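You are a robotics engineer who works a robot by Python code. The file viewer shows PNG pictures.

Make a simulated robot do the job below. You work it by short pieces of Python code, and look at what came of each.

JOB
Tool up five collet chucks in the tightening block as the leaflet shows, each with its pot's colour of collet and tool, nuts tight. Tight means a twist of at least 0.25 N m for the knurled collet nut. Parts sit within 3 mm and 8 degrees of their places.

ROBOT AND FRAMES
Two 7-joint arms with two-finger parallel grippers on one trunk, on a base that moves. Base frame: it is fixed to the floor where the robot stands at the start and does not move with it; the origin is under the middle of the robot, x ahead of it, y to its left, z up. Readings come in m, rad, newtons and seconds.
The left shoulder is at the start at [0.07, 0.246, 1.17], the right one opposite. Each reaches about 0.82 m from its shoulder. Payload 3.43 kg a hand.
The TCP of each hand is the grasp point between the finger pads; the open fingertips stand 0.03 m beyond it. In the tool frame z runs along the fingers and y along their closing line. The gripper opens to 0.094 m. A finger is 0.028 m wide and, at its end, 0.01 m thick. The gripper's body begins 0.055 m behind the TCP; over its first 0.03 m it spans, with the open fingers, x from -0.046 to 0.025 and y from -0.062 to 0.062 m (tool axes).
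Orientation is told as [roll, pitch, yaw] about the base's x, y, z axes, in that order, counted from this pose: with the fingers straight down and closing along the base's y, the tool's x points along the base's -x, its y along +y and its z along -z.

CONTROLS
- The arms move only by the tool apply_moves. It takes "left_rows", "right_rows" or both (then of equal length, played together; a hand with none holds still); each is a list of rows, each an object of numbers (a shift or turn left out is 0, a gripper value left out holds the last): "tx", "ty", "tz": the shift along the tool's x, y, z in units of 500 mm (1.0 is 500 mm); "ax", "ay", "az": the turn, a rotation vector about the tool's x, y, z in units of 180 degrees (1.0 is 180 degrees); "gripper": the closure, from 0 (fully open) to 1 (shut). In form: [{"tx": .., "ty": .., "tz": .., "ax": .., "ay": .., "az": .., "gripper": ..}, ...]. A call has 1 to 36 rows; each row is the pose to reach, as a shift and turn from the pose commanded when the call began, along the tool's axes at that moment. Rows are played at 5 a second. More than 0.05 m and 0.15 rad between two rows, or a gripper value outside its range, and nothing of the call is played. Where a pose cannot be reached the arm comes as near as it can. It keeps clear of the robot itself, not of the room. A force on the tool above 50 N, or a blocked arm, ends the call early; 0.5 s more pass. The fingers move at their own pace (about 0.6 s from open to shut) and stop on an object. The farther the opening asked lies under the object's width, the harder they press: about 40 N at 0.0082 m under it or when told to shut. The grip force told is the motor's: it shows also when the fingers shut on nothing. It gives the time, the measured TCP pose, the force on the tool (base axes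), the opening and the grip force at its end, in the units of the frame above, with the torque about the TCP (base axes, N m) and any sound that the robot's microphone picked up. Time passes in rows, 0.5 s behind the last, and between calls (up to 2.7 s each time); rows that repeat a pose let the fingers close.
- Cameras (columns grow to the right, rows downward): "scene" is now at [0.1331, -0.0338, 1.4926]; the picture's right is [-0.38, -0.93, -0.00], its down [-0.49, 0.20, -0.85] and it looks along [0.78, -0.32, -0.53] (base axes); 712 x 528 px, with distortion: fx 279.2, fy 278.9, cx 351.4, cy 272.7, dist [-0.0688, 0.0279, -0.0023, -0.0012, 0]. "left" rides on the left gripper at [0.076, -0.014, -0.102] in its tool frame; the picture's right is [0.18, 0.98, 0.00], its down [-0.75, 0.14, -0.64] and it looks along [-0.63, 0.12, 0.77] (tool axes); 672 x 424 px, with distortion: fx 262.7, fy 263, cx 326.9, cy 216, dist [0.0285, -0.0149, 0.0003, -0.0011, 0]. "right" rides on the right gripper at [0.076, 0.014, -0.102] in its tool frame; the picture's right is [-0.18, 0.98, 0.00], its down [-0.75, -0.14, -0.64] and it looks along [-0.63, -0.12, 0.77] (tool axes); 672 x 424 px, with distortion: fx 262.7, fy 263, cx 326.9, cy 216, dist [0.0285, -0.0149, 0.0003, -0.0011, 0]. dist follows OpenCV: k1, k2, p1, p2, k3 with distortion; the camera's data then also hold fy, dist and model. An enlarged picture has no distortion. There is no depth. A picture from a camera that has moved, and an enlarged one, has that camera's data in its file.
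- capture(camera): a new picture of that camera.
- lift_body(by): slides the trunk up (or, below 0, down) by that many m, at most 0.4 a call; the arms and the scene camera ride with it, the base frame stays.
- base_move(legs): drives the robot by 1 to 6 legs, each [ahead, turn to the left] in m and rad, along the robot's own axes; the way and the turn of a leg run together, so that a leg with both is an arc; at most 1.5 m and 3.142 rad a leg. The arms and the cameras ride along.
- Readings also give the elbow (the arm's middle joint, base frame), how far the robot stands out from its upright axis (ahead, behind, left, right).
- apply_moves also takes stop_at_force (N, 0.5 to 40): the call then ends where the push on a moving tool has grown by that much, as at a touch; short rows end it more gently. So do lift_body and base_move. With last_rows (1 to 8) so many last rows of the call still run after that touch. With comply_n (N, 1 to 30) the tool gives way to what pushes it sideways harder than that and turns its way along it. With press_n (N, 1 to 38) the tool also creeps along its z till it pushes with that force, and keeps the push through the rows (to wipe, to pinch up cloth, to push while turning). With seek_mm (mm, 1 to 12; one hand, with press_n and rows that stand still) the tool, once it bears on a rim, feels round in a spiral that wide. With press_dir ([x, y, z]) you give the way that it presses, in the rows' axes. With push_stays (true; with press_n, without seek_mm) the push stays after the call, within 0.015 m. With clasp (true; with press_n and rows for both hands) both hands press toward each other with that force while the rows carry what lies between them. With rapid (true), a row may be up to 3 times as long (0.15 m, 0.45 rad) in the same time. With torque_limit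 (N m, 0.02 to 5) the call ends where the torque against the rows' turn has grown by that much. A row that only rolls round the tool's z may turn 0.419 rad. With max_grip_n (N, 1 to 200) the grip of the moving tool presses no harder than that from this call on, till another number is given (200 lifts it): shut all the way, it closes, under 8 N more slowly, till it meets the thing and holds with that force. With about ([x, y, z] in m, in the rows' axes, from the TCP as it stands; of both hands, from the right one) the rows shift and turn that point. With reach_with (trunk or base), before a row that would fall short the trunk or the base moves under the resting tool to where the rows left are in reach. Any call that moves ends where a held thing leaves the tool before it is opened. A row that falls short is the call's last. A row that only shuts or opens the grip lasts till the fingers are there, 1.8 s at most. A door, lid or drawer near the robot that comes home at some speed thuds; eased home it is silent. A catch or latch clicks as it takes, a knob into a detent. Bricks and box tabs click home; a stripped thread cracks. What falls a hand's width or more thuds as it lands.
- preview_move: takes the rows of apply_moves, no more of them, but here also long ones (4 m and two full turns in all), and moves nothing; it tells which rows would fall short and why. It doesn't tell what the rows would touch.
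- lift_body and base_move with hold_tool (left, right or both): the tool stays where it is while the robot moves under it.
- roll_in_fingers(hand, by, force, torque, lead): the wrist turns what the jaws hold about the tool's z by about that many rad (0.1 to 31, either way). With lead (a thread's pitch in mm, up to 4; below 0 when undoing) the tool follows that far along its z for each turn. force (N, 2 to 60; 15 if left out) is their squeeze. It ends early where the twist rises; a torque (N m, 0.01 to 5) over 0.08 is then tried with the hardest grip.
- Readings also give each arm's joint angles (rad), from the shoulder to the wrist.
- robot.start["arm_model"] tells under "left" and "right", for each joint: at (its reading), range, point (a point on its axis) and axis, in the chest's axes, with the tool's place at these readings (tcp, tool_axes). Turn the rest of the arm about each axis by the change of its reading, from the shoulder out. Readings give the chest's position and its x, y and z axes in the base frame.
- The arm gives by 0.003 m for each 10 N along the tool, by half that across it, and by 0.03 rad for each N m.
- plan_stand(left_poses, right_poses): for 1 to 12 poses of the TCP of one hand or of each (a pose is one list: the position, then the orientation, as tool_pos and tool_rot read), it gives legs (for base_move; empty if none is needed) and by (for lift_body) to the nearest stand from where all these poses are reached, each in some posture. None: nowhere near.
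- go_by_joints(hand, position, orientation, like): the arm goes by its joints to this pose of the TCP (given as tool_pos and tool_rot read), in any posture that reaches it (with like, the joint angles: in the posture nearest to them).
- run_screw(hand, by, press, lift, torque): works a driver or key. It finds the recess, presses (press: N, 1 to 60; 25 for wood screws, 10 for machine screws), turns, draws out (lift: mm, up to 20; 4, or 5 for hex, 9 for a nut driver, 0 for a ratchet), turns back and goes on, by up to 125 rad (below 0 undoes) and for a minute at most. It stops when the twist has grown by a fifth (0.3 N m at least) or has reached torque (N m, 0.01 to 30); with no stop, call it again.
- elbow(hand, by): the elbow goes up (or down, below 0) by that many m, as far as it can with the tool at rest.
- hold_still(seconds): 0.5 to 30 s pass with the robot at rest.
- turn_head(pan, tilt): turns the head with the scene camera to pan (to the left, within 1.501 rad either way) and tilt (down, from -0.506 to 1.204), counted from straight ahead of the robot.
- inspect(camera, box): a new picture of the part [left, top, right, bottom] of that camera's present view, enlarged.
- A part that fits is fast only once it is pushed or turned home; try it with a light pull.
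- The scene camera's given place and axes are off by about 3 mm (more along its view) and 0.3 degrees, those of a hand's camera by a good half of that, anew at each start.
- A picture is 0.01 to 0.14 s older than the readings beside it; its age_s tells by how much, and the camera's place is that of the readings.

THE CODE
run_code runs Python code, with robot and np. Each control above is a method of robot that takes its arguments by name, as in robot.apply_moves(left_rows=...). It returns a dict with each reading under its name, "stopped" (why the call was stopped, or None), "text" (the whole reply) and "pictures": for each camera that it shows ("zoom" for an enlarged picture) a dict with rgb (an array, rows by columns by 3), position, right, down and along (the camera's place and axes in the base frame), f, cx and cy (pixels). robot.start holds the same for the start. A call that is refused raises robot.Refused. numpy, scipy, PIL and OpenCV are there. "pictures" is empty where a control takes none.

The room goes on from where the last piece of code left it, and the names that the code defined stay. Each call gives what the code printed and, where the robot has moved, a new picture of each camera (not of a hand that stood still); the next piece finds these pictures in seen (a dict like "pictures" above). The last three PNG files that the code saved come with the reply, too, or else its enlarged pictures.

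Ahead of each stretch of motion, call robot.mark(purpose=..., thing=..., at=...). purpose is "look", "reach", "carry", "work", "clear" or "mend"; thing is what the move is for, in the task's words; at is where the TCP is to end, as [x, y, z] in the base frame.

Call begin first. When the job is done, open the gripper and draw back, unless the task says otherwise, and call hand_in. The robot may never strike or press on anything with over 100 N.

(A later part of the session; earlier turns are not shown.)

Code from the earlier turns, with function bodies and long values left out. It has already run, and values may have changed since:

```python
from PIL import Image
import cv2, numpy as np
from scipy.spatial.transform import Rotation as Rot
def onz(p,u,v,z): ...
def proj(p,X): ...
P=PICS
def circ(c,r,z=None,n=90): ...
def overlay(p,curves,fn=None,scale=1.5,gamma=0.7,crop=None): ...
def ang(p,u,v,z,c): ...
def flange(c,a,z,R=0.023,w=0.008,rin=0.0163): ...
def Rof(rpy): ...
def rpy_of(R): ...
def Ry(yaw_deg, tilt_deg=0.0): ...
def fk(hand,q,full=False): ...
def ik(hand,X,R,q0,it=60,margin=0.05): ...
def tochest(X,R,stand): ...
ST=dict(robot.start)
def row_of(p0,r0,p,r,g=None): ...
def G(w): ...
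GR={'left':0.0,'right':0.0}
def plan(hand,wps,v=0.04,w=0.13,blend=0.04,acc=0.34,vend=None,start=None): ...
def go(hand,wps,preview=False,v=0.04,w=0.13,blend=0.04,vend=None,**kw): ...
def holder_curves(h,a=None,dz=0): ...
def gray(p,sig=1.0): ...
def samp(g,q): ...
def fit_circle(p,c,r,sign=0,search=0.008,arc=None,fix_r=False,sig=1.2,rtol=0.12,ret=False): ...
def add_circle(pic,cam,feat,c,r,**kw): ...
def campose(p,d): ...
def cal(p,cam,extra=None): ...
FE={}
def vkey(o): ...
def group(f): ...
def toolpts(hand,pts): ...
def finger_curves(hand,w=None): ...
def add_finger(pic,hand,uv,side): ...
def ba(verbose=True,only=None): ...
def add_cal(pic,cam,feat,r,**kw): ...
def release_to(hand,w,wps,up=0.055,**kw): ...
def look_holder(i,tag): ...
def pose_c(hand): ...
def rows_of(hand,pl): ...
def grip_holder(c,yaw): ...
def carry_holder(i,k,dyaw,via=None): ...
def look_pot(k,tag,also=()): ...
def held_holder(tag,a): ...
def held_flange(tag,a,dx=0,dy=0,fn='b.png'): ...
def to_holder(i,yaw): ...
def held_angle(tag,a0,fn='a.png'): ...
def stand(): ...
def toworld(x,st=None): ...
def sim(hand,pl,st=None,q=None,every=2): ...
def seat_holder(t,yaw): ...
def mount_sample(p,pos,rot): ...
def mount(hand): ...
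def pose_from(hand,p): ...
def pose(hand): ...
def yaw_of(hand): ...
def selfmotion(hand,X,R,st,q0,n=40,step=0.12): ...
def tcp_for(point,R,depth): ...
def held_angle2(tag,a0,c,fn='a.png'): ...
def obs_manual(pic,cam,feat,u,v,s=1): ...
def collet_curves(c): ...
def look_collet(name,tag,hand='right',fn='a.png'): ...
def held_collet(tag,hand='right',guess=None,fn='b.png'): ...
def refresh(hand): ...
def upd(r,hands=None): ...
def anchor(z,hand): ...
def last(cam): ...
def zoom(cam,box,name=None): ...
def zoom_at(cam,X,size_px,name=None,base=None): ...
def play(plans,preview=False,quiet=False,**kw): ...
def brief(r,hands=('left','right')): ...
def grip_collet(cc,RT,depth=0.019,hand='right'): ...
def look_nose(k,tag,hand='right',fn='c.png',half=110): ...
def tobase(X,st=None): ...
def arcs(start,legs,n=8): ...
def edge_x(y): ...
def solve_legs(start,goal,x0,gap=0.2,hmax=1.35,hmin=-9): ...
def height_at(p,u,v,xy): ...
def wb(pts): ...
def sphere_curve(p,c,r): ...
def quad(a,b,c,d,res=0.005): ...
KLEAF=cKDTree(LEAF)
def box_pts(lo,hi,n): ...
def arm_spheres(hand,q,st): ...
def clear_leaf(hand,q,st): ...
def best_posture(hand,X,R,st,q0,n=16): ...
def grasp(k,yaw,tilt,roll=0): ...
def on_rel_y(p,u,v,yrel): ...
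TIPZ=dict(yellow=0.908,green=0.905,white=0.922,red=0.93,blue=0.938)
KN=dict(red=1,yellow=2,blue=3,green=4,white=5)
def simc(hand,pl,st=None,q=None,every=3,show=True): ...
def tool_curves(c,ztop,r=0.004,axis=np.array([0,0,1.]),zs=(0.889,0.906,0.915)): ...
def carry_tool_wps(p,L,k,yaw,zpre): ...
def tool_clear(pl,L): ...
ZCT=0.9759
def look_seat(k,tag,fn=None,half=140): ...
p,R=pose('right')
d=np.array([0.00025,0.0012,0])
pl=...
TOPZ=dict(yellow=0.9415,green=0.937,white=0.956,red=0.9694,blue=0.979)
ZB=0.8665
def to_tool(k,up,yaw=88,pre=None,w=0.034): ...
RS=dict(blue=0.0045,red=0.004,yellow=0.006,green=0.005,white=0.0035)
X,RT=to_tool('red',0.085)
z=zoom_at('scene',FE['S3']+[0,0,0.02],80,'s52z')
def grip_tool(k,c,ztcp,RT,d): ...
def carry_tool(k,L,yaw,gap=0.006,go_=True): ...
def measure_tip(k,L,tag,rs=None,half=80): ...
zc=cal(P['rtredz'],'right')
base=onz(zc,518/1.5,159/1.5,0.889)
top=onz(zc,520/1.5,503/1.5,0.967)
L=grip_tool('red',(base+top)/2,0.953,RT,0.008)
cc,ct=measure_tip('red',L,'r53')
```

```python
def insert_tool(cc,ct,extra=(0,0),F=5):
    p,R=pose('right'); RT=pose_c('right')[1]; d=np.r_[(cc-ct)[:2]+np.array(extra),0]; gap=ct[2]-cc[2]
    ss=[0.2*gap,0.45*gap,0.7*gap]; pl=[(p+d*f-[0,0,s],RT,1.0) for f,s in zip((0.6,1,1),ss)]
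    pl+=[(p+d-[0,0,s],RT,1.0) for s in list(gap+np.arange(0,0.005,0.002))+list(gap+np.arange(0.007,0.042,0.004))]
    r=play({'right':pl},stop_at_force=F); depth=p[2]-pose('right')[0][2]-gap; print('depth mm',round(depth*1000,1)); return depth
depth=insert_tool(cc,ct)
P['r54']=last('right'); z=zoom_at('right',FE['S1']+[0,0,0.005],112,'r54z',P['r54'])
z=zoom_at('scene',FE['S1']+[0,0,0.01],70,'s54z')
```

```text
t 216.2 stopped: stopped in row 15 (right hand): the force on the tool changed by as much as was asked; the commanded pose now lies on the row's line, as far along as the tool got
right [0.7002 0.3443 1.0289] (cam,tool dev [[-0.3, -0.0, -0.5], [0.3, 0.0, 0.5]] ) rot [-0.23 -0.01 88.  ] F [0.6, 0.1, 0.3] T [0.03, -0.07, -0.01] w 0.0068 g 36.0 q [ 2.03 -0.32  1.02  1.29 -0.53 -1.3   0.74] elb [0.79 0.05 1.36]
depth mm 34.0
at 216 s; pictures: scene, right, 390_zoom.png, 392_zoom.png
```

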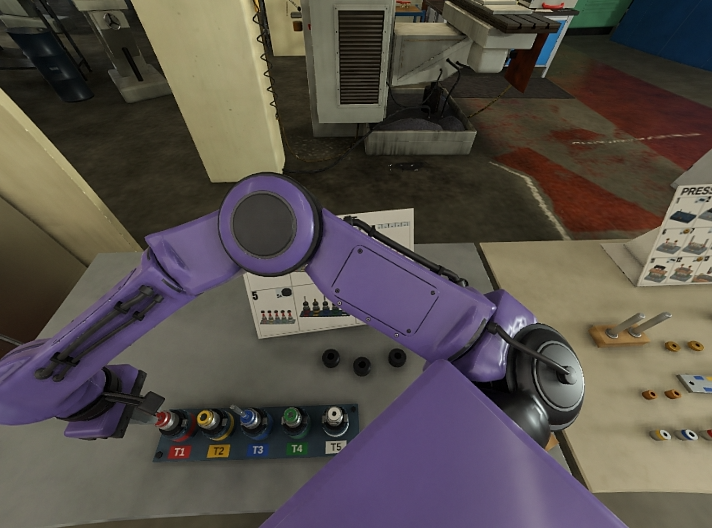

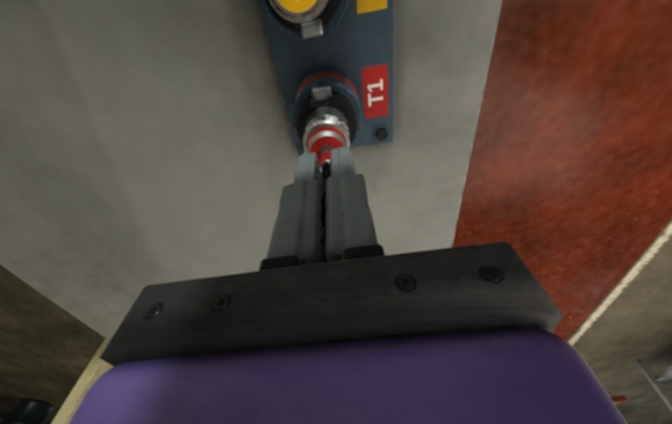

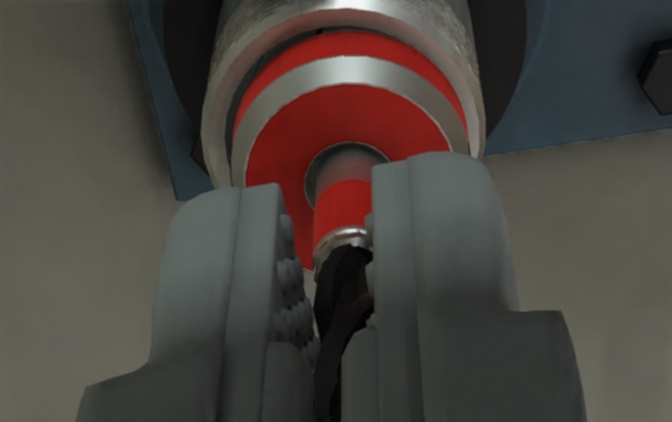

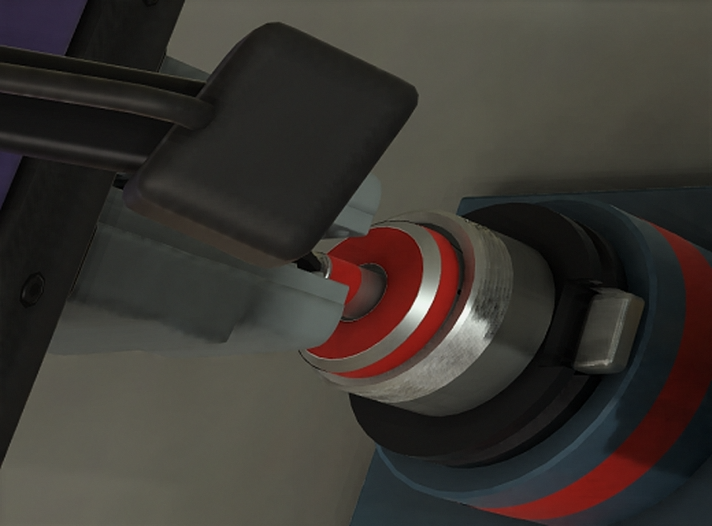

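```python
X=np.r_[FE['t_yellow'][:2],0.938]; p,_=pose('right'); RT=Ry(88); g0=GR['right']
pl=release_to('right',0.034,[([0.99,0.6*X[1]+0.4*p[1],1.2],RT),(np.r_[X[:2],1.2],RT),(X,RT)],up=0.09,blend=0.05); GR['right']=g0
q=simc('right',pl,every=5)
C,Rr,W=arm_spheres('right',q,stand()); d=KLEAF.query(C)[0]-Rr; i=np.argsort(d)[:4]; print(i,d[i],C[i])
```

```text
0 [0.7   0.344 1.029] err 0.0000 q [ 2.03 -0.33  1.02  1.29 -0.53 -1.3   0.74] elbow [0.781 0.048 1.354] clear 0.248
5 [0.746 0.301 1.132] err 0.0000 q [ 2.22 -0.07  1.11  1.47 -0.41 -1.46  0.74] elbow [ 0.812 -0.015  1.414] clear 0.243
10 [0.886 0.167 1.171] err 0.0000 q [ 2.34  0.47  0.99  1.77 -0.46 -1.58  0.54] elbow [ 0.874 -0.162  1.426] clear 0.132
15 [1.028 0.033 1.2  ] err 0.0000 q [ 2.41  0.86  0.87  1.67 -0.48 -1.84  0.25] elbow [ 0.884 -0.27   1.392] clear 0.043
20 [ 1.171 -0.102  1.193] err 0.0000 q [ 2.28  0.97  0.86  1.19 -0.53 -1.99 -0.2 ] elbow [ 0.895 -0.29   1.354] clear 0.068
25 [ 1.186 -0.115  1.002] err 0.0000 q [ 1.91  1.02  0.85  1.19 -0.81 -1.48 -0.46] elbow [ 0.914 -0.286  1.289] clear 0.034
28 [ 1.186 -0.115  0.938] err 0.0001 q [ 1.75  0.97  0.85  1.12 -0.83 -1.32 -0.54] elbow [ 0.921 -0.271  1.264] clear 0.010
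min clear 0.010
[15 16 14 17] [0.0103 0.0118 0.02   0.0239] [[ 1.1024 -0.1747  1.1777]
 [ 1.1232 -0.1597  1.1652]
 [ 1.0817 -0.1896  1.1901]
 [ 1.144  -0.1448  1.1528]]
at 216 s; pictures: none, as the robot has not moved
```

```python
X,RT=to_tool('yellow',0.09,pre=1.005)
for q_,el,m in selfmotion('right',*pose('right'),stand(),np.array(ST['right_joint angles']),n=14,step=0.2)[::2]:
    q2,e=ik('right',*tochest(X,RT,stand()),q_); print(np.round(q_,2),np.round(el,3),round(m,2),round(clear_leaf('right',q2,stand()),3))
```

```text
0 [0.7   0.344 1.029] err 0.0000 q [ 2.03 -0.33  1.02  1.29 -0.53 -1.3   0.74] elbow [0.781 0.048 1.354] clear 0.248
5 [0.742 0.304 1.131] err 0.0000 q [ 2.22 -0.08  1.11  1.46 -0.41 -1.46  0.74] elbow [ 0.81  -0.012  1.413] clear 0.246
10 [0.879 0.174 1.169] err 0.0000 q [ 2.33  0.45  1.    1.76 -0.46 -1.56  0.55] elbow [ 0.872 -0.155  1.427] clear 0.137
15 [1.017 0.043 1.2  ] err 0.0000 q [ 2.41  0.84  0.87  1.69 -0.48 -1.83  0.28] elbow [ 0.883 -0.265  1.395] clear 0.047
20 [ 1.158 -0.089  1.199] err 0.0000 q [ 2.31  0.98  0.85  1.25 -0.52 -1.99 -0.14] elbow [ 0.892 -0.292  1.358] clear 0.061
25 [ 1.186 -0.116  1.032] err 0.0000 q [ 1.98  1.03  0.85  1.21 -0.78 -1.56 -0.42] elbow [ 0.91  -0.292  1.299] clear 0.037
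30 [ 1.186 -0.116  0.96 ] err 0.0000 q [ 1.81  0.99  0.85  1.15 -0.83 -1.37 -0.51] elbow [ 0.919 -0.277  1.273] clear 0.025
32 [ 1.186 -0.116  0.938] err 0.0000 q [ 1.75  0.97  0.85  1.12 -0.83 -1.32 -0.54] elbow [ 0.921 -0.271  1.265] clear 0.010
min clear 0.010
33 rows; every row is in reach
t 222.2 stopped: None
right [ 1.1865 -0.1151  1.0057] (cam,tool dev [[-0.1, -0.7, -0.2], [0.3, 0.7, 0.3]] ) rot [-0.25 -0.   87.98] F [-0.2, -0.1, -0.6] T [0.03, 0.02, -0.01] w 0.0338 g 0.0 q [ 1.95  1.01  0.79  1.2  -0.79 -1.47 -0.46] elb [ 0.91 -0.29  1.29]
clear 0.035266106386768095
[ 0.78  0.84  2.76  1.2  -1.4  -2.31 -0.13] [ 0.895 -0.269  1.127] -0.2 -0.034
[ 0.9   0.97  2.48  1.2  -1.29 -2.13 -0.17] [ 0.901 -0.289  1.157] 0.09 -0.035
[ 1.07  1.05  2.17  1.2  -1.2  -1.98 -0.22] [ 0.905 -0.299  1.186] 0.39 -0.03
[ 1.26  1.1   1.87  1.2  -1.12 -1.86 -0.26] [ 0.908 -0.304  1.211] 0.7 -0.02
[ 1.47  1.11  1.56  1.2  -1.04 -1.75 -0.31] [ 0.911 -0.304  1.234] 1.01 -0.011
[ 1.68  1.09  1.25  1.2  -0.95 -1.64 -0.36] [ 0.912 -0.3    1.257] 1.17 -0.002
[ 1.87  1.05  0.94  1.2  -0.85 -1.53 -0.42] [ 0.914 -0.292  1.282] 1.1 0.008
[ 2.03  0.96  0.65  1.2  -0.71 -1.4  -0.51] [ 0.915 -0.278  1.308] 0.94 0.016
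[ 2.14  0.85  0.38  1.2  -0.54 -1.28 -0.62] [ 0.914 -0.256  1.334] 0.83 0.021
[ 2.19  0.7   0.15  1.2  -0.31 -1.17 -0.77] [ 0.913 -0.227  1.356] 0.78 0.025
[ 2.2   0.56 -0.05  1.2  -0.05 -1.1  -0.93] [ 0.91  -0.194  1.37 ] 0.77 0.028
[ 2.18  0.42 -0.22  1.2   0.23 -1.07 -1.09] [ 0.906 -0.159  1.376] 0.79 0.028
[ 2.13  0.28 -0.39  1.2   0.53 -1.08 -1.24] [ 0.901 -0.124  1.373] 0.69 0.028
[ 2.06  0.16 -0.57  1.2   0.83 -1.14 -1.36] [ 0.895 -0.091  1.363] 0.56 0.024
at 222 s; pictures: scene, right, a.png
```

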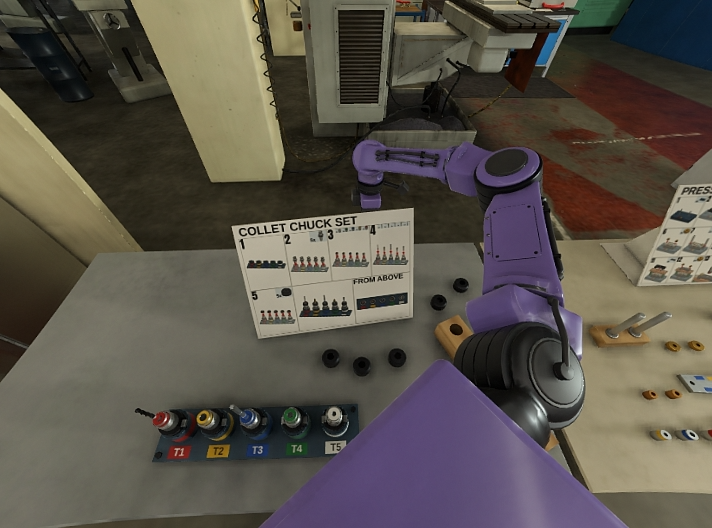

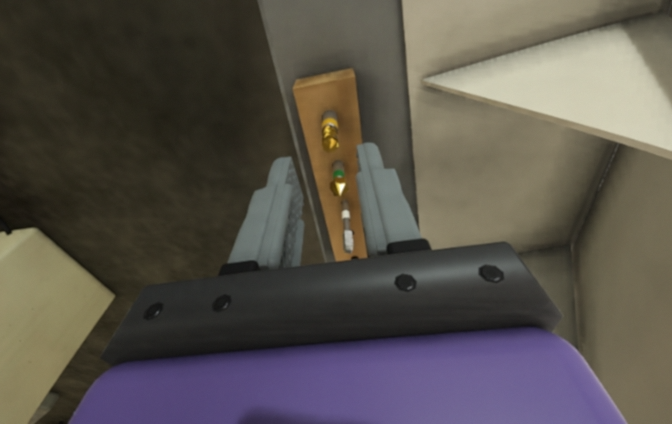

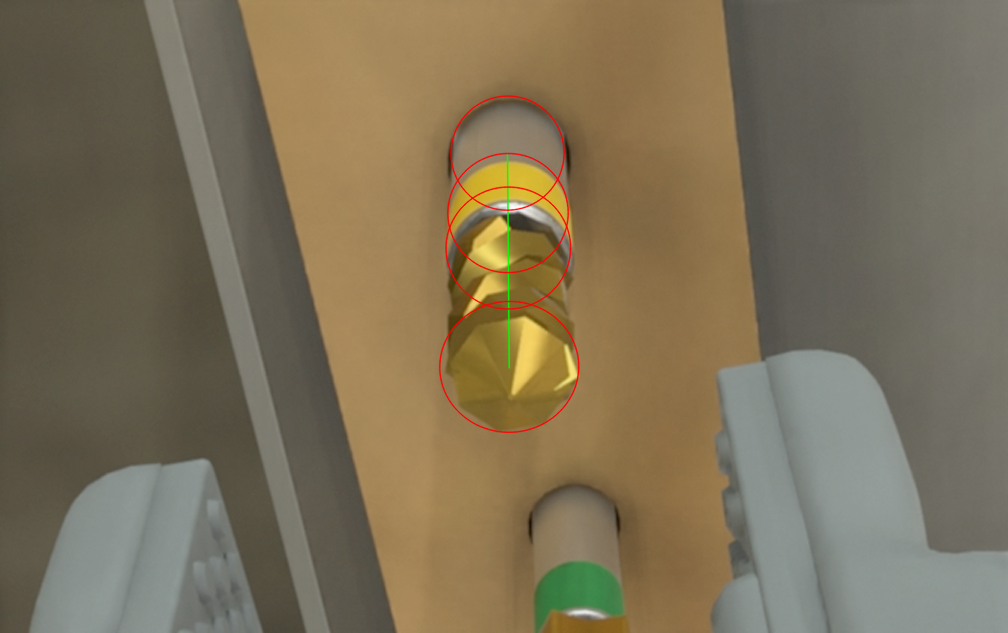

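```python
zc=cal(P['rtyellowz'],'right'); base=onz(zc,509.5/1.5,157/1.5,0.889); top=onz(zc,512/1.5,375/1.5,0.9415); print(base,top)
r=upd(robot.elbow(hand='right',by=0.075)); brief(r,('right',))
q2,e=ik('right',*tochest(np.r_[base[:2],0.94],RT,stand()),np.array(ST['right_joint angles'])); c_=clear_leaf('right',q2,stand()); print(c_); assert c_>0.02
L=grip_tool('yellow',(base+top)/2,0.940,RT,0.012); print(L)
r=carry_tool('yellow',L,88)
cc,ct=measure_tip('yellow',L,'r55')
```

```text
[ 1.1853 -0.1152  0.889 ] [ 1.1854 -0.1149  0.9415]
t 223.9 stopped: None
right [ 1.1864 -0.1153  1.0055] (cam,tool dev [[-0.1, -0.7, -0.2], [0.1, 0.7, 0.2]] ) rot [-0.31 -0.08 87.98] F [0.0, 0.4, 0.4] T [0.01, -0.05, -0.02] w 0.0338 g 0.0 q [ 2.2   0.63  0.04  1.21 -0.18 -1.13 -0.85] elb [ 0.91 -0.21  1.36]
0.02763147232666057
t 226.5 stopped: None
right [ 1.1855 -0.1149  0.9406] (cam,tool dev [[-0.5, 0.3, -0.1], [0.7, -0.3, 0.8]] ) rot [ 0.13  0.12 87.99] F [0.4, 0.2, 0.0] T [-0.03, 0.01, -0.02] w 0.0111 g 32.3 q [ 2.02  0.63  0.1   1.13 -0.19 -1.02 -0.9 ] elb [ 0.93 -0.2   1.33]
0.07411348736650869
0 [ 1.186 -0.115  0.948] err 0.0001 q [ 2.04  0.63  0.09  1.14 -0.19 -1.04 -0.89] elbow [ 0.924 -0.2    1.33 ] clear 0.029
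6 [ 1.174 -0.114  1.161] err 0.0000 q [ 2.53  0.58 -0.01  1.23 -0.06 -1.49 -0.71] elbow [ 0.869 -0.227  1.431] clear 0.061
12 [ 1.008 -0.009  1.239] err 0.0000 q [ 2.95  0.41  0.13  1.77 -0.01 -1.49 -0.3 ] elbow [ 0.772 -0.234  1.507] clear 0.088
18 [0.833 0.144 1.19 ] err 0.0000 q [ 2.88  0.11  0.57  1.95  0.07 -1.23  0.08] elbow [ 0.736 -0.145  1.523] clear 0.190
24 [0.697 0.262 1.105] err 0.0000 q [ 2.71 -0.34  0.82  1.72  0.16 -1.04  0.29] elbow [ 0.685 -0.016  1.482] clear 0.264
28 [0.697 0.262 1.056] err 0.0000 q [ 2.61 -0.39  0.79  1.73  0.05 -0.91  0.3 ] elbow [0.696 0.005 1.462] clear 0.239
min clear 0.029
tool clear 0.03628954033722227
33 rows; every row is in reach
t 232.8 stopped: None
right [0.6958 0.2605 1.0556] (cam,tool dev [[-0.3, 0.2, 0.2], [0.1, -0.4, -0.3]] ) rot [-0.17 -0.08 88.05] F [-0.6, 0.3, -0.7] T [0.01, 0.02, 0.03] w 0.0111 g 32.3 q [ 2.44 -0.25  0.89  1.74 -0.28 -0.98  0.56] elb [ 0.75 -0.    1.45]
S2 [0.6973 0.2613 0.9759] d [ 0.45 -0.73] 11.16 1.79
tip [0.6961 0.2616 0.9815] tip-seat mm [-1.19  0.29  5.58] tool frame [-0.99 -0.06 74.12] 1.93
at 233 s; pictures: scene, right, a.png, b.png
```

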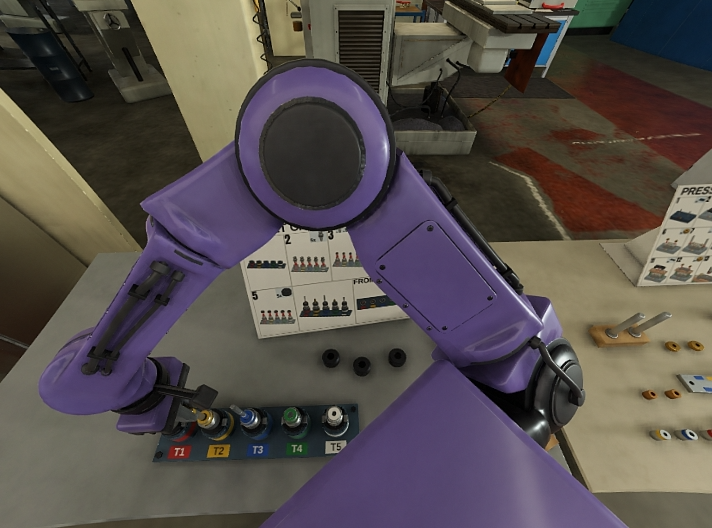

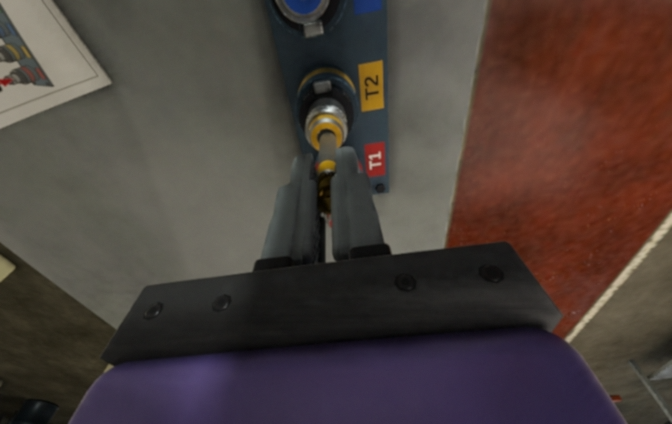

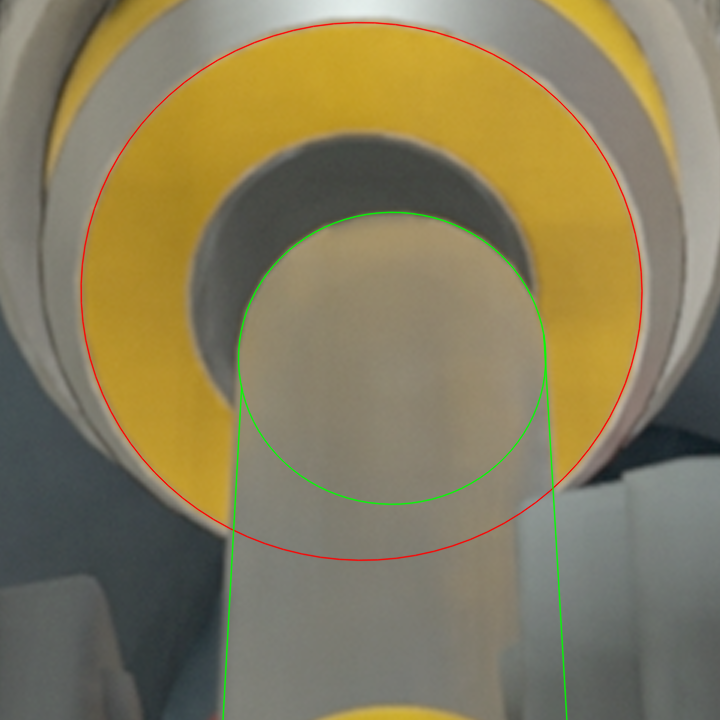

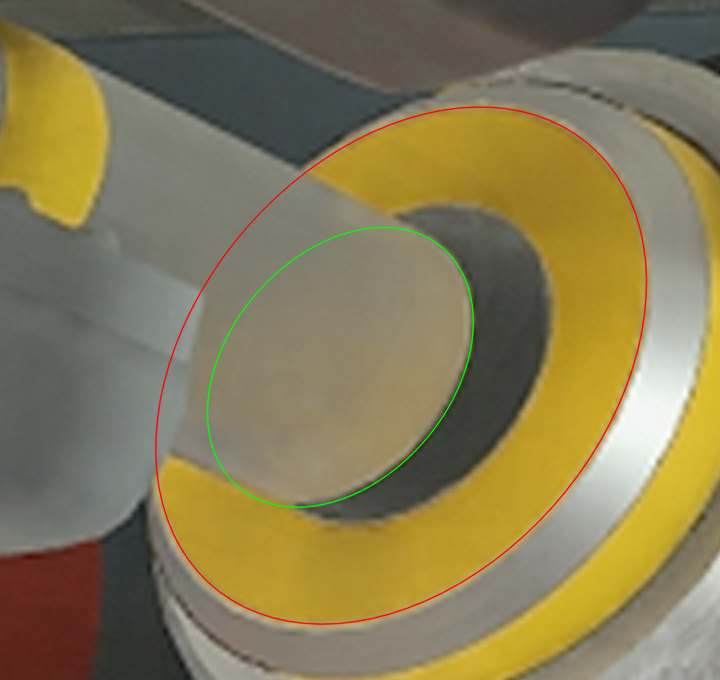

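```python
depth=insert_tool(cc,ct,extra=(-0.0001,0))
P['r56']=last('right'); z=zoom_at('right',FE['S2']+[0,0,0.005],112,'r56z',P['r56'])
X=np.r_[FE['t_green'][:2],0.936]; p,_=pose('right'); RT=Ry(88); g0=GR['right']
pl=release_to('right',0.034,[([0.99,0.6*X[1]+0.4*p[1],1.2],RT),(np.r_[X[:2],1.2],RT),(X,RT)],up=0.11,blend=0.05); GR['right']=g0
q=simc('right',pl,every=50)
q=simc('right',plan('right',carry_tool_wps(X,0.075,'green',88,1.02),start=(X,RT)),q=q,every=4)
```

```text
t 236.5 stopped: stopped in row 15 (right hand): the force on the tool changed by as much as was asked; the commanded pose now lies on the row's line, as far along as the tool got
right [0.6975 0.2623 1.0159] (cam,tool dev [[-0.7, 0.2, 0.5], [0.7, -0.2, -0.5]] ) rot [-0.18 -0.04 88.03] F [0.9, -0.6, 0.8] T [0.01, -0.05, -0.02] w 0.0111 g 32.6 q [ 2.32 -0.26  0.87  1.72 -0.43 -0.93  0.63] elb [0.76 0.01 1.42]
depth mm 34.1
0 [0.697 0.262 1.016] err 0.0000 q [ 2.32 -0.26  0.87  1.72 -0.44 -0.93  0.62] elbow [0.765 0.015 1.423] clear 0.218
27 [ 1.187 -0.071  0.936] err 0.0001 q [ 1.82  0.78  0.62  1.05 -0.62 -1.22 -0.59] elbow [ 0.93  -0.22   1.281] clear 0.018
min clear 0.018
0 [ 1.187 -0.071  0.944] err 0.0001 q [ 1.84  0.78  0.62  1.06 -0.62 -1.23 -0.58] elbow [ 0.929 -0.222  1.285] clear 0.024
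4 [ 1.187 -0.071  1.074] err 0.0000 q [ 2.14  0.82  0.59  1.15 -0.54 -1.53 -0.45] elbow [ 0.912 -0.246  1.343] clear 0.043
8 [ 1.138 -0.065  1.216] err 0.0000 q [ 2.51  0.84  0.56  1.3  -0.37 -1.86 -0.2 ] elbow [ 0.875 -0.274  1.401] clear 0.063
12 [ 0.996 -0.018  1.231] err 0.0000 q [ 2.82  0.87  0.52  1.84 -0.35 -1.8   0.16] elbow [ 0.833 -0.312  1.43 ] clear 0.087
16 [0.866 0.031 1.162] err 0.0000 q [ 2.8   0.78  0.61  2.24 -0.48 -1.45  0.41] elbow [ 0.829 -0.289  1.448] clear 0.153
20 [0.738 0.079 1.089] err 0.0000 q [ 2.63  0.4   0.84  2.41 -0.62 -1.01  0.7 ] elbow [ 0.82  -0.177  1.481] clear 0.223
24 [0.687 0.098 1.02 ] err 0.0001 q [ 2.51  0.07  0.86  2.38 -0.81 -0.71  0.88] elbow [ 0.795 -0.079  1.475] clear 0.231
min clear 0.024
at 237 s; pictures: scene, right, 412_zoom.png
```

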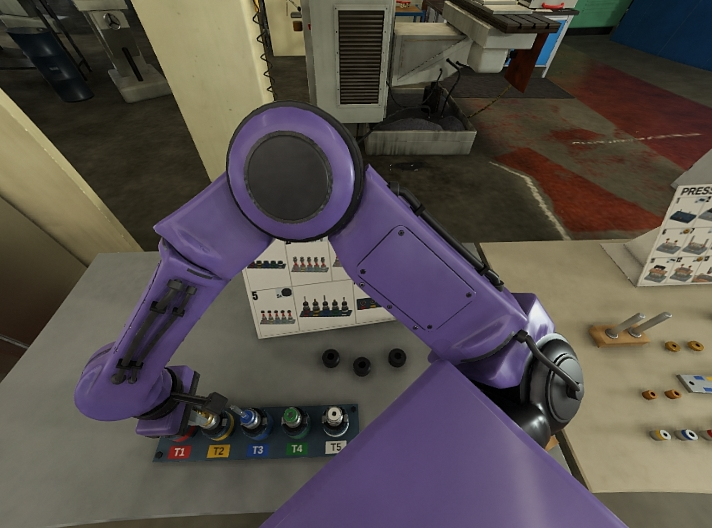

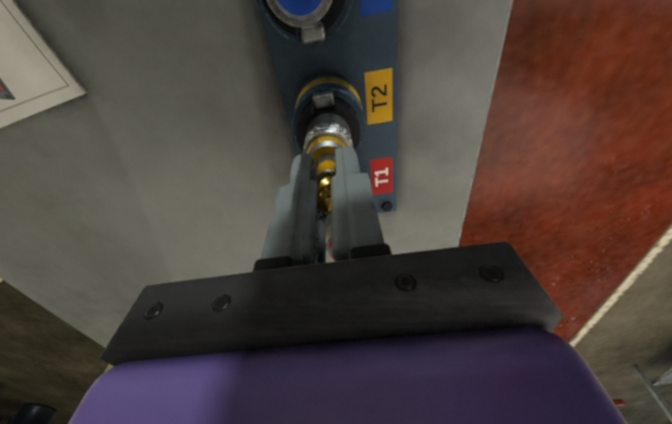

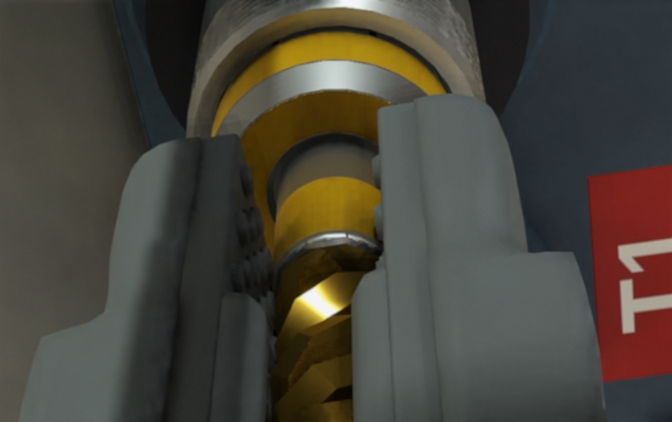

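```python
X,RT=to_tool('green',0.11,pre=0.995,w=0.038)
q2,e=ik('right',*tochest(X,RT,stand()),np.array(ST['right_joint angles'])); print(clear_leaf('right',q2,stand()))
```

```text
0 [0.697 0.262 1.016] err 0.0000 q [ 2.32 -0.26  0.87  1.72 -0.44 -0.93  0.62] elbow [0.765 0.015 1.423] clear 0.218
5 [0.735 0.236 1.135] err 0.0000 q [ 2.5   0.    0.96  1.79 -0.27 -1.23  0.59] elbow [ 0.783 -0.061  1.473] clear 0.244
10 [0.896 0.127 1.176] err 0.0000 q [ 2.58  0.47  0.74  1.88 -0.35 -1.43  0.33] elbow [ 0.839 -0.189  1.465] clear 0.129
15 [1.058 0.016 1.2  ] err 0.0000 q [ 2.56  0.74  0.58  1.58 -0.39 -1.7   0.  ] elbow [ 0.865 -0.257  1.424] clear 0.042
20 [ 1.187 -0.071  1.138] err 0.0000 q [ 2.25  0.8   0.59  1.11 -0.45 -1.69 -0.4 ] elbow [ 0.903 -0.246  1.365] clear 0.076
25 [ 1.187 -0.071  0.995] err 0.0001 q [ 1.97  0.81  0.6   1.12 -0.61 -1.34 -0.52] elbow [ 0.922 -0.235  1.311] clear 0.044
30 [ 1.187 -0.071  0.935] err 0.0000 q [ 1.82  0.78  0.62  1.05 -0.62 -1.22 -0.59] elbow [ 0.93  -0.221  1.281] clear 0.018
min clear 0.018
31 rows; every row is in reach
t 242.2 stopped: None
right [ 1.1879 -0.0736  0.9925] (cam,tool dev [[-0.2, -0.1, -0.5], [0.2, 0.1, 0.5]] ) rot [-0.16 -0.1  88.  ] F [-0.2, -0.4, -0.6] T [-0.01, -0.01, 0.02] w 0.0379 g 0.2 q [ 1.99  0.81  0.56  1.14 -0.6  -1.32 -0.53] elb [ 0.92 -0.24  1.31]
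clear 0.04058592836275869
0.01897227938021405
at 242 s; pictures: scene, right, a.png
```

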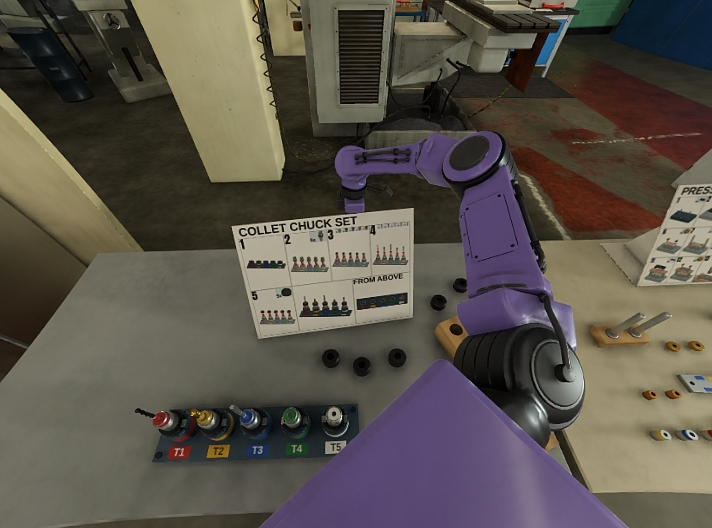

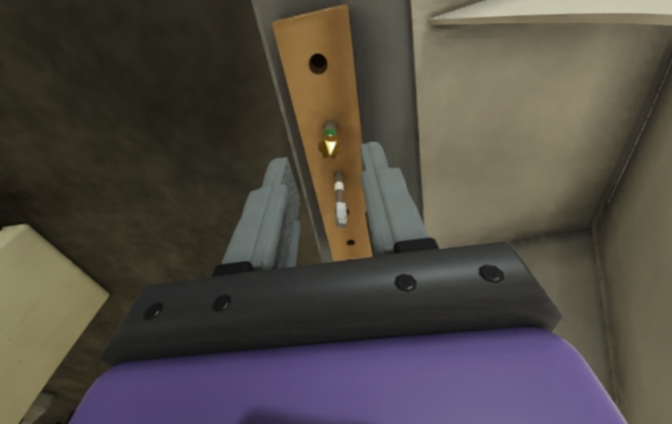

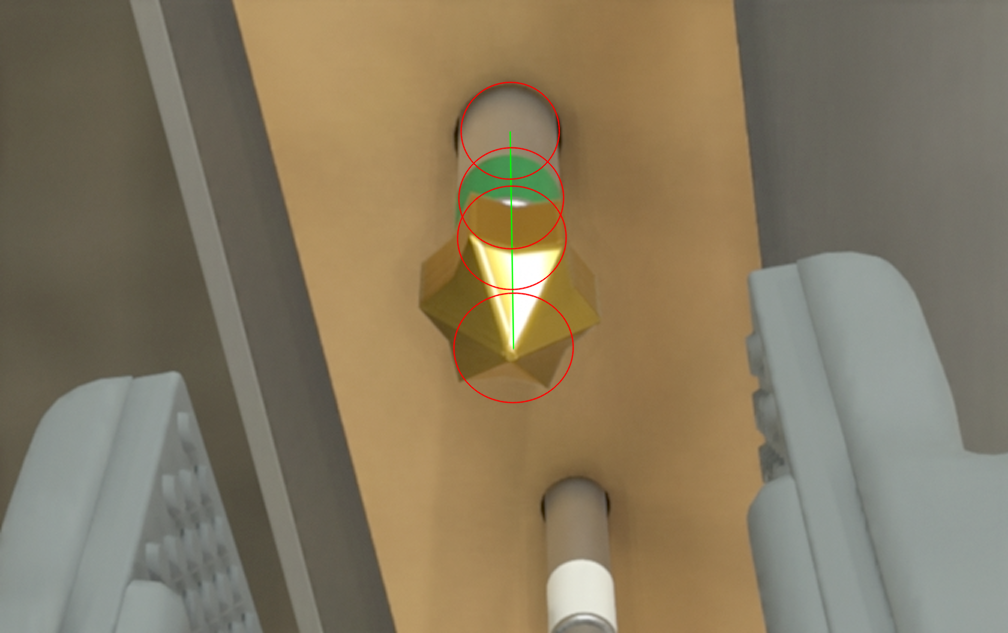

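```python
zc=cal(P['rtgreenz'],'right'); base=onz(zc,509/1.5,133/1.5,0.889); top=onz(zc,511/1.5,356/1.5,0.937); print(base,top)
L=grip_tool('green',(base+top)/2,0.936,RT,0.015); print(L)
r=carry_tool('green',L,88)
cc,ct=measure_tip('green',L,'r57',half=70)
```

```text
[ 1.1871 -0.0712  0.889 ] [ 1.1873 -0.0708  0.937 ]
t 244.6 stopped: None
right [ 1.1861 -0.0709  0.9368] (cam,tool dev [[-0.3, 0.4, 0.2], [-0.9, -0.3, 0.7]] ) rot [ 0.17  0.16 88.06] F [0.7, -0.3, 0.0] T [0.03, -0.04, 0.03] w 0.0144 g 33.2 q [ 1.83  0.78  0.61  1.07 -0.63 -1.21 -0.58] elb [ 0.93 -0.22  1.28]
0.0703066866572788
0 [ 1.186 -0.071  0.944] err 0.0000 q [ 1.85  0.78  0.61  1.08 -0.62 -1.23 -0.58] elbow [ 0.931 -0.224  1.289] clear 0.025
6 [ 1.176 -0.07   1.154] err 0.0000 q [ 2.31  0.82  0.58  1.18 -0.45 -1.71 -0.35] elbow [ 0.899 -0.256  1.376] clear 0.066
12 [ 0.99  -0.016  1.233] err 0.0000 q [ 2.84  0.86  0.51  1.87 -0.34 -1.79  0.17] elbow [ 0.833 -0.313  1.435] clear 0.092
18 [0.778 0.064 1.172] err 0.0000 q [ 2.83  0.57  0.8   2.33 -0.33 -1.32  0.55] elbow [ 0.804 -0.246  1.488] clear 0.232
24 [0.687 0.098 1.065] err 0.0000 q [ 2.67  0.12  0.91  2.39 -0.55 -0.79  0.72] elbow [ 0.775 -0.112  1.502] clear 0.254
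26 [0.687 0.098 1.052] err 0.0000 q [ 2.65  0.09  0.89  2.39 -0.59 -0.74  0.73] elbow [ 0.773 -0.1    1.499] clear 0.247
min clear 0.025
tool clear 0.03821423218114619
31 rows; every row is in reach
t 250.4 stopped: None
right [0.6889 0.0995 1.0533] (cam,tool dev [[0.7, 0.4, 0.3], [-0.3, -0.1, -0.0]] ) rot [ 0.11  0.03 87.95] F [0.2, 0.6, -0.6] T [0.0, 0.01, 0.0] w 0.0143 g 33.3 q [ 2.5   0.2   0.95  2.38 -0.76 -0.9   0.93] elb [ 0.82 -0.11  1.47]
S4 [0.6879 0.098  0.9759] d [0.59 0.02] 11.19 2.03
tip [0.6899 0.0992 0.983 ] tip-seat mm [1.93 1.14 7.11] tool frame [ 0.22 -1.11 70.3 ] 1.34
at 250 s; pictures: scene, right, a.png, b.png
```

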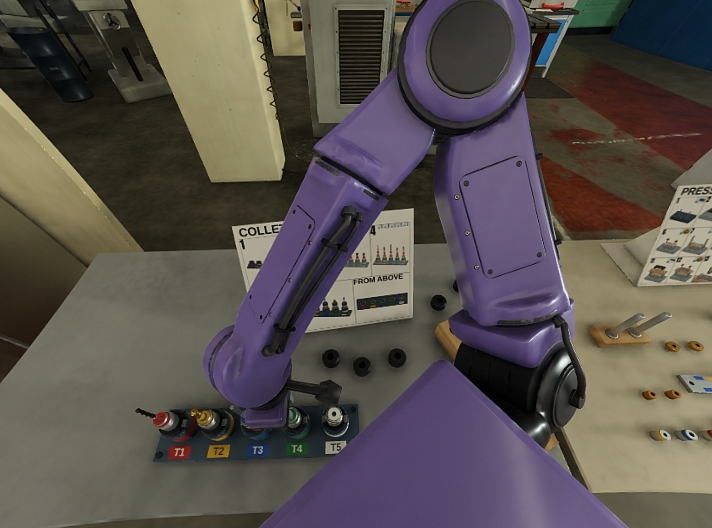

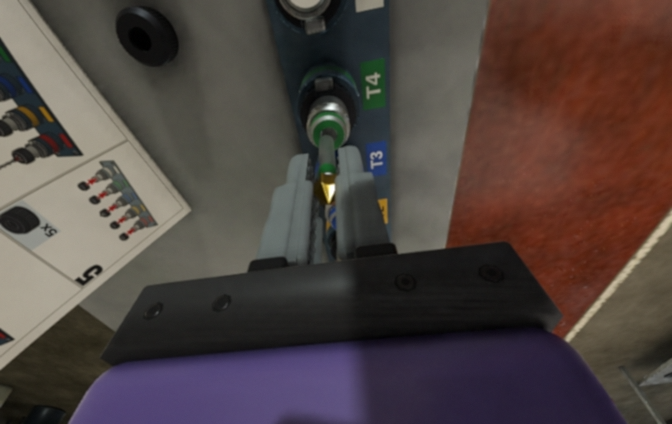

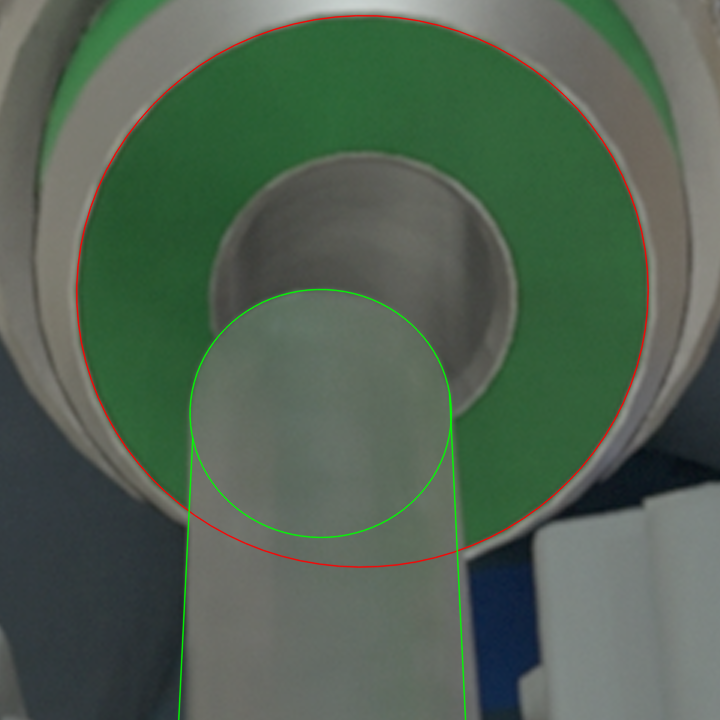

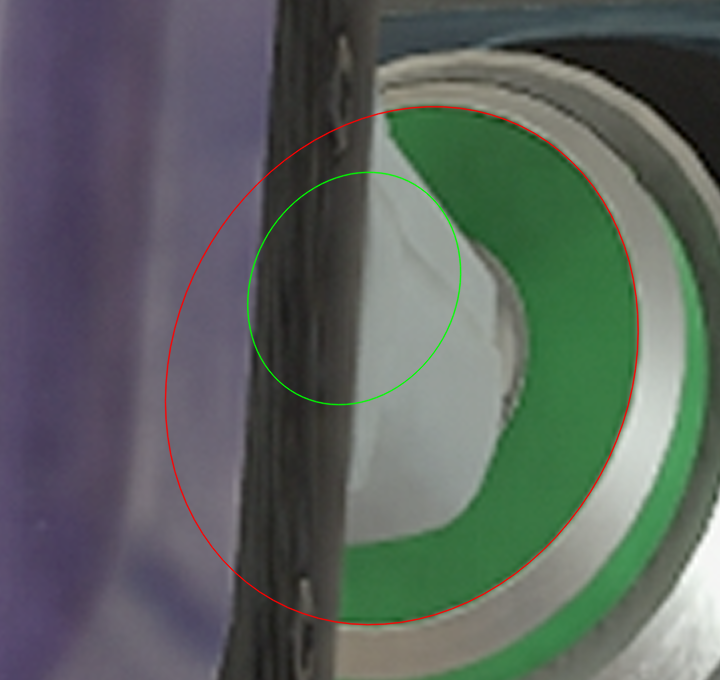

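```python
def insert_tool(cc,ct,extra=(0,0),F=5,axis=None):
    p,R=pose('right'); RT=pose_c('right')[1]; d=np.r_[(cc-ct)[:2]+np.array(extra),0]; gap=ct[2]-cc[2]
    rv=np.zeros(3)
    if axis is not None:
        a=R@(np.array(axis)/np.linalg.norm(axis)); rv=np.cross(a,[0,0,-1.])
    def ps(f,s):
        Q=Rot.from_rotvec(rv*f).as_matrix(); return (ct+Q@(p-ct)+d*f-[0,0,s],Q@RT,1.0)
    pl=[ps(f,s) for f,s in zip((0.6,1,1),[0.2*gap,0.45*gap,0.7*gap])]
    pl+=[ps(1,s) for s in list(gap+np.arange(0,0.005,0.002))+list(gap+np.arange(0.007,0.042,0.004))]
    r=play({'right':pl},stop_at_force=F); depth=p[2]-pose('right')[0][2]-gap; print('depth mm',round(depth*1000,1)); return depth
depth=insert_tool(cc,ct,axis=(0,-0.001,0.057))
P['r58']=last('right'); z=zoom_at('right',FE['S4']+[0,0,0.005],112,'r58z',P['r58'])
```

```text
t 252.1 stopped: stopped in row 6 (right hand): the force on the tool changed by as much as was asked; the commanded pose now lies on the row's line, as far along as the tool got
right [0.6858 0.0985 1.0459] (cam,tool dev [[0.3, 0.9, 0.2], [-0.3, -0.9, -0.2]] ) rot [ 1.   -0.02 87.96] F [0.3, -0.5, 0.1] T [-0.03, 0.05, -0.03] w 0.0143 g 32.9 q [ 2.48  0.2   0.94  2.39 -0.77 -0.87  0.92] elb [ 0.82 -0.11  1.47]
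depth mm 0.3
at 252 s; pictures: scene, right, 430_zoom.png
```

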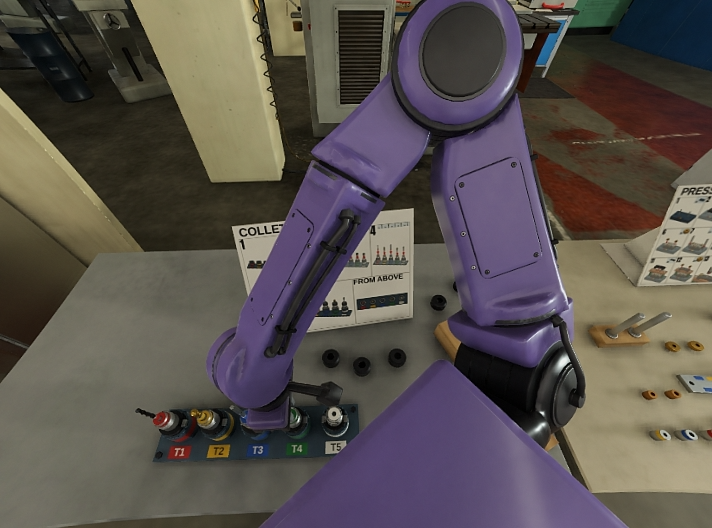

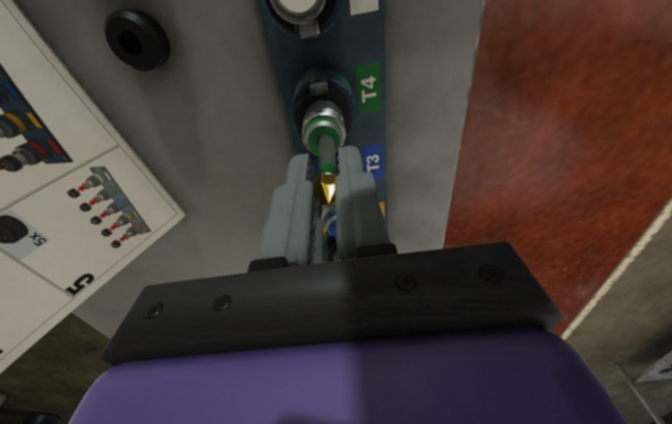

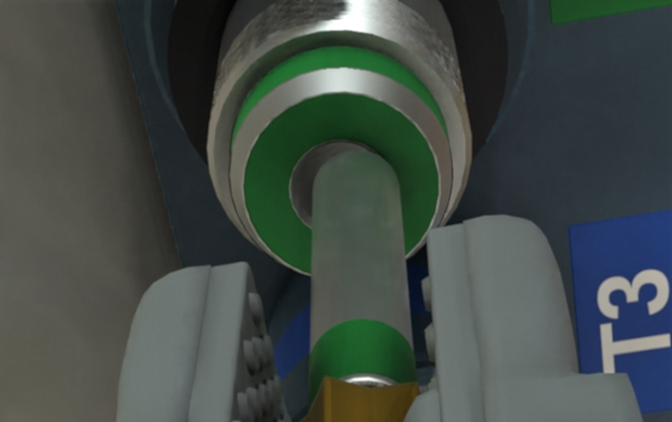

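```python
p,R=pose('right'); L=p[2]-ZCT; print(L)
cc,ct=measure_tip('green',L,'r59',half=70)
```

```text
0.0699577852342761
S4 [0.6872 0.0975 0.9759] d [-0.2  -0.51] 11.1 2.1
tip [0.6855 0.0982 0.9759] tip-seat mm [-1.63  0.68  0.01] tool frame [ 0.4  -0.93 69.94] 1.23
at 252 s; pictures: a.png, b.png
```

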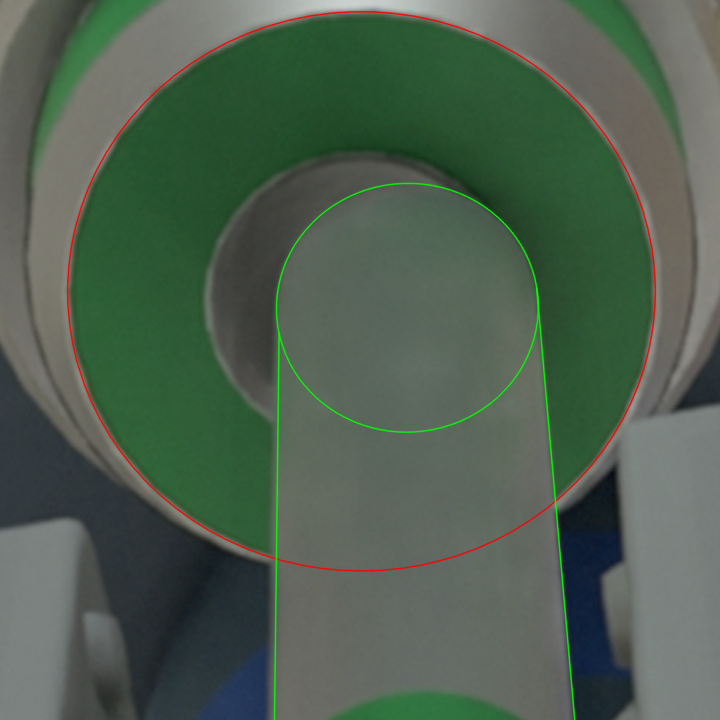

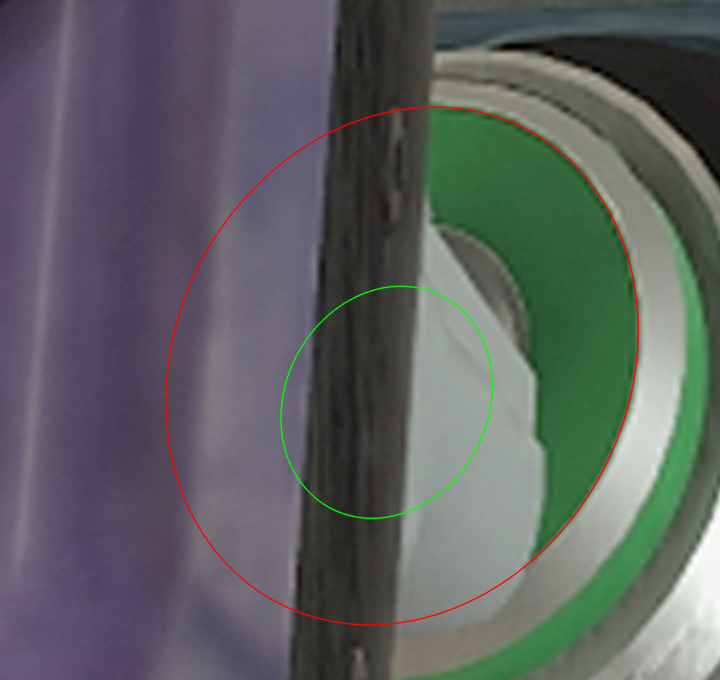

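```python
def retry_insert(cc,ct,F=5,gain=1.0):
    p,R=pose('right'); d=np.r_[(cc-ct)[:2]*gain,0]; RT=pose_c('right')[1]
    pl=[(p+d*0.6+[0,0,0.0015],RT,1.0),(p+d+[0,0,0.0015],RT,1.0),(p+d+[0,0,0.0005],RT,1.0)]+[(p+d-[0,0,s],RT,1.0) for s in list(np.arange(0.002,0.008,0.002))+list(np.arange(0.009,0.043,0.004))]
    r=play({'right':pl},stop_at_force=F); depth=p[2]-pose('right')[0][2]; print('depth mm',round(depth*1000,1)); return depth
depth=retry_insert(cc,ct)
P['r60']=last('right'); z=zoom_at('right',FE['S4']+[0,0,0.005],112,'r60z',P['r60'])
```

```text
t 255.6 stopped: stopped in row 15 (right hand): the force on the tool changed by as much as was asked; the commanded pose now lies on the row's line, as far along as the tool got
right [0.6868 0.0983 1.0126] (cam,tool dev [[-0.7, -0.0, -0.6], [0.7, 0.0, 0.6]] ) rot [ 1.    0.02 87.99] F [0.4, -0.2, 0.7] T [-0.03, 0.0, 0.0] w 0.0143 g 33.2 q [ 2.44  0.1   0.87  2.37 -0.89 -0.74  0.95] elb [ 0.81 -0.08  1.46]
depth mm 33.3
at 256 s; pictures: scene, right, 437_zoom.png
```

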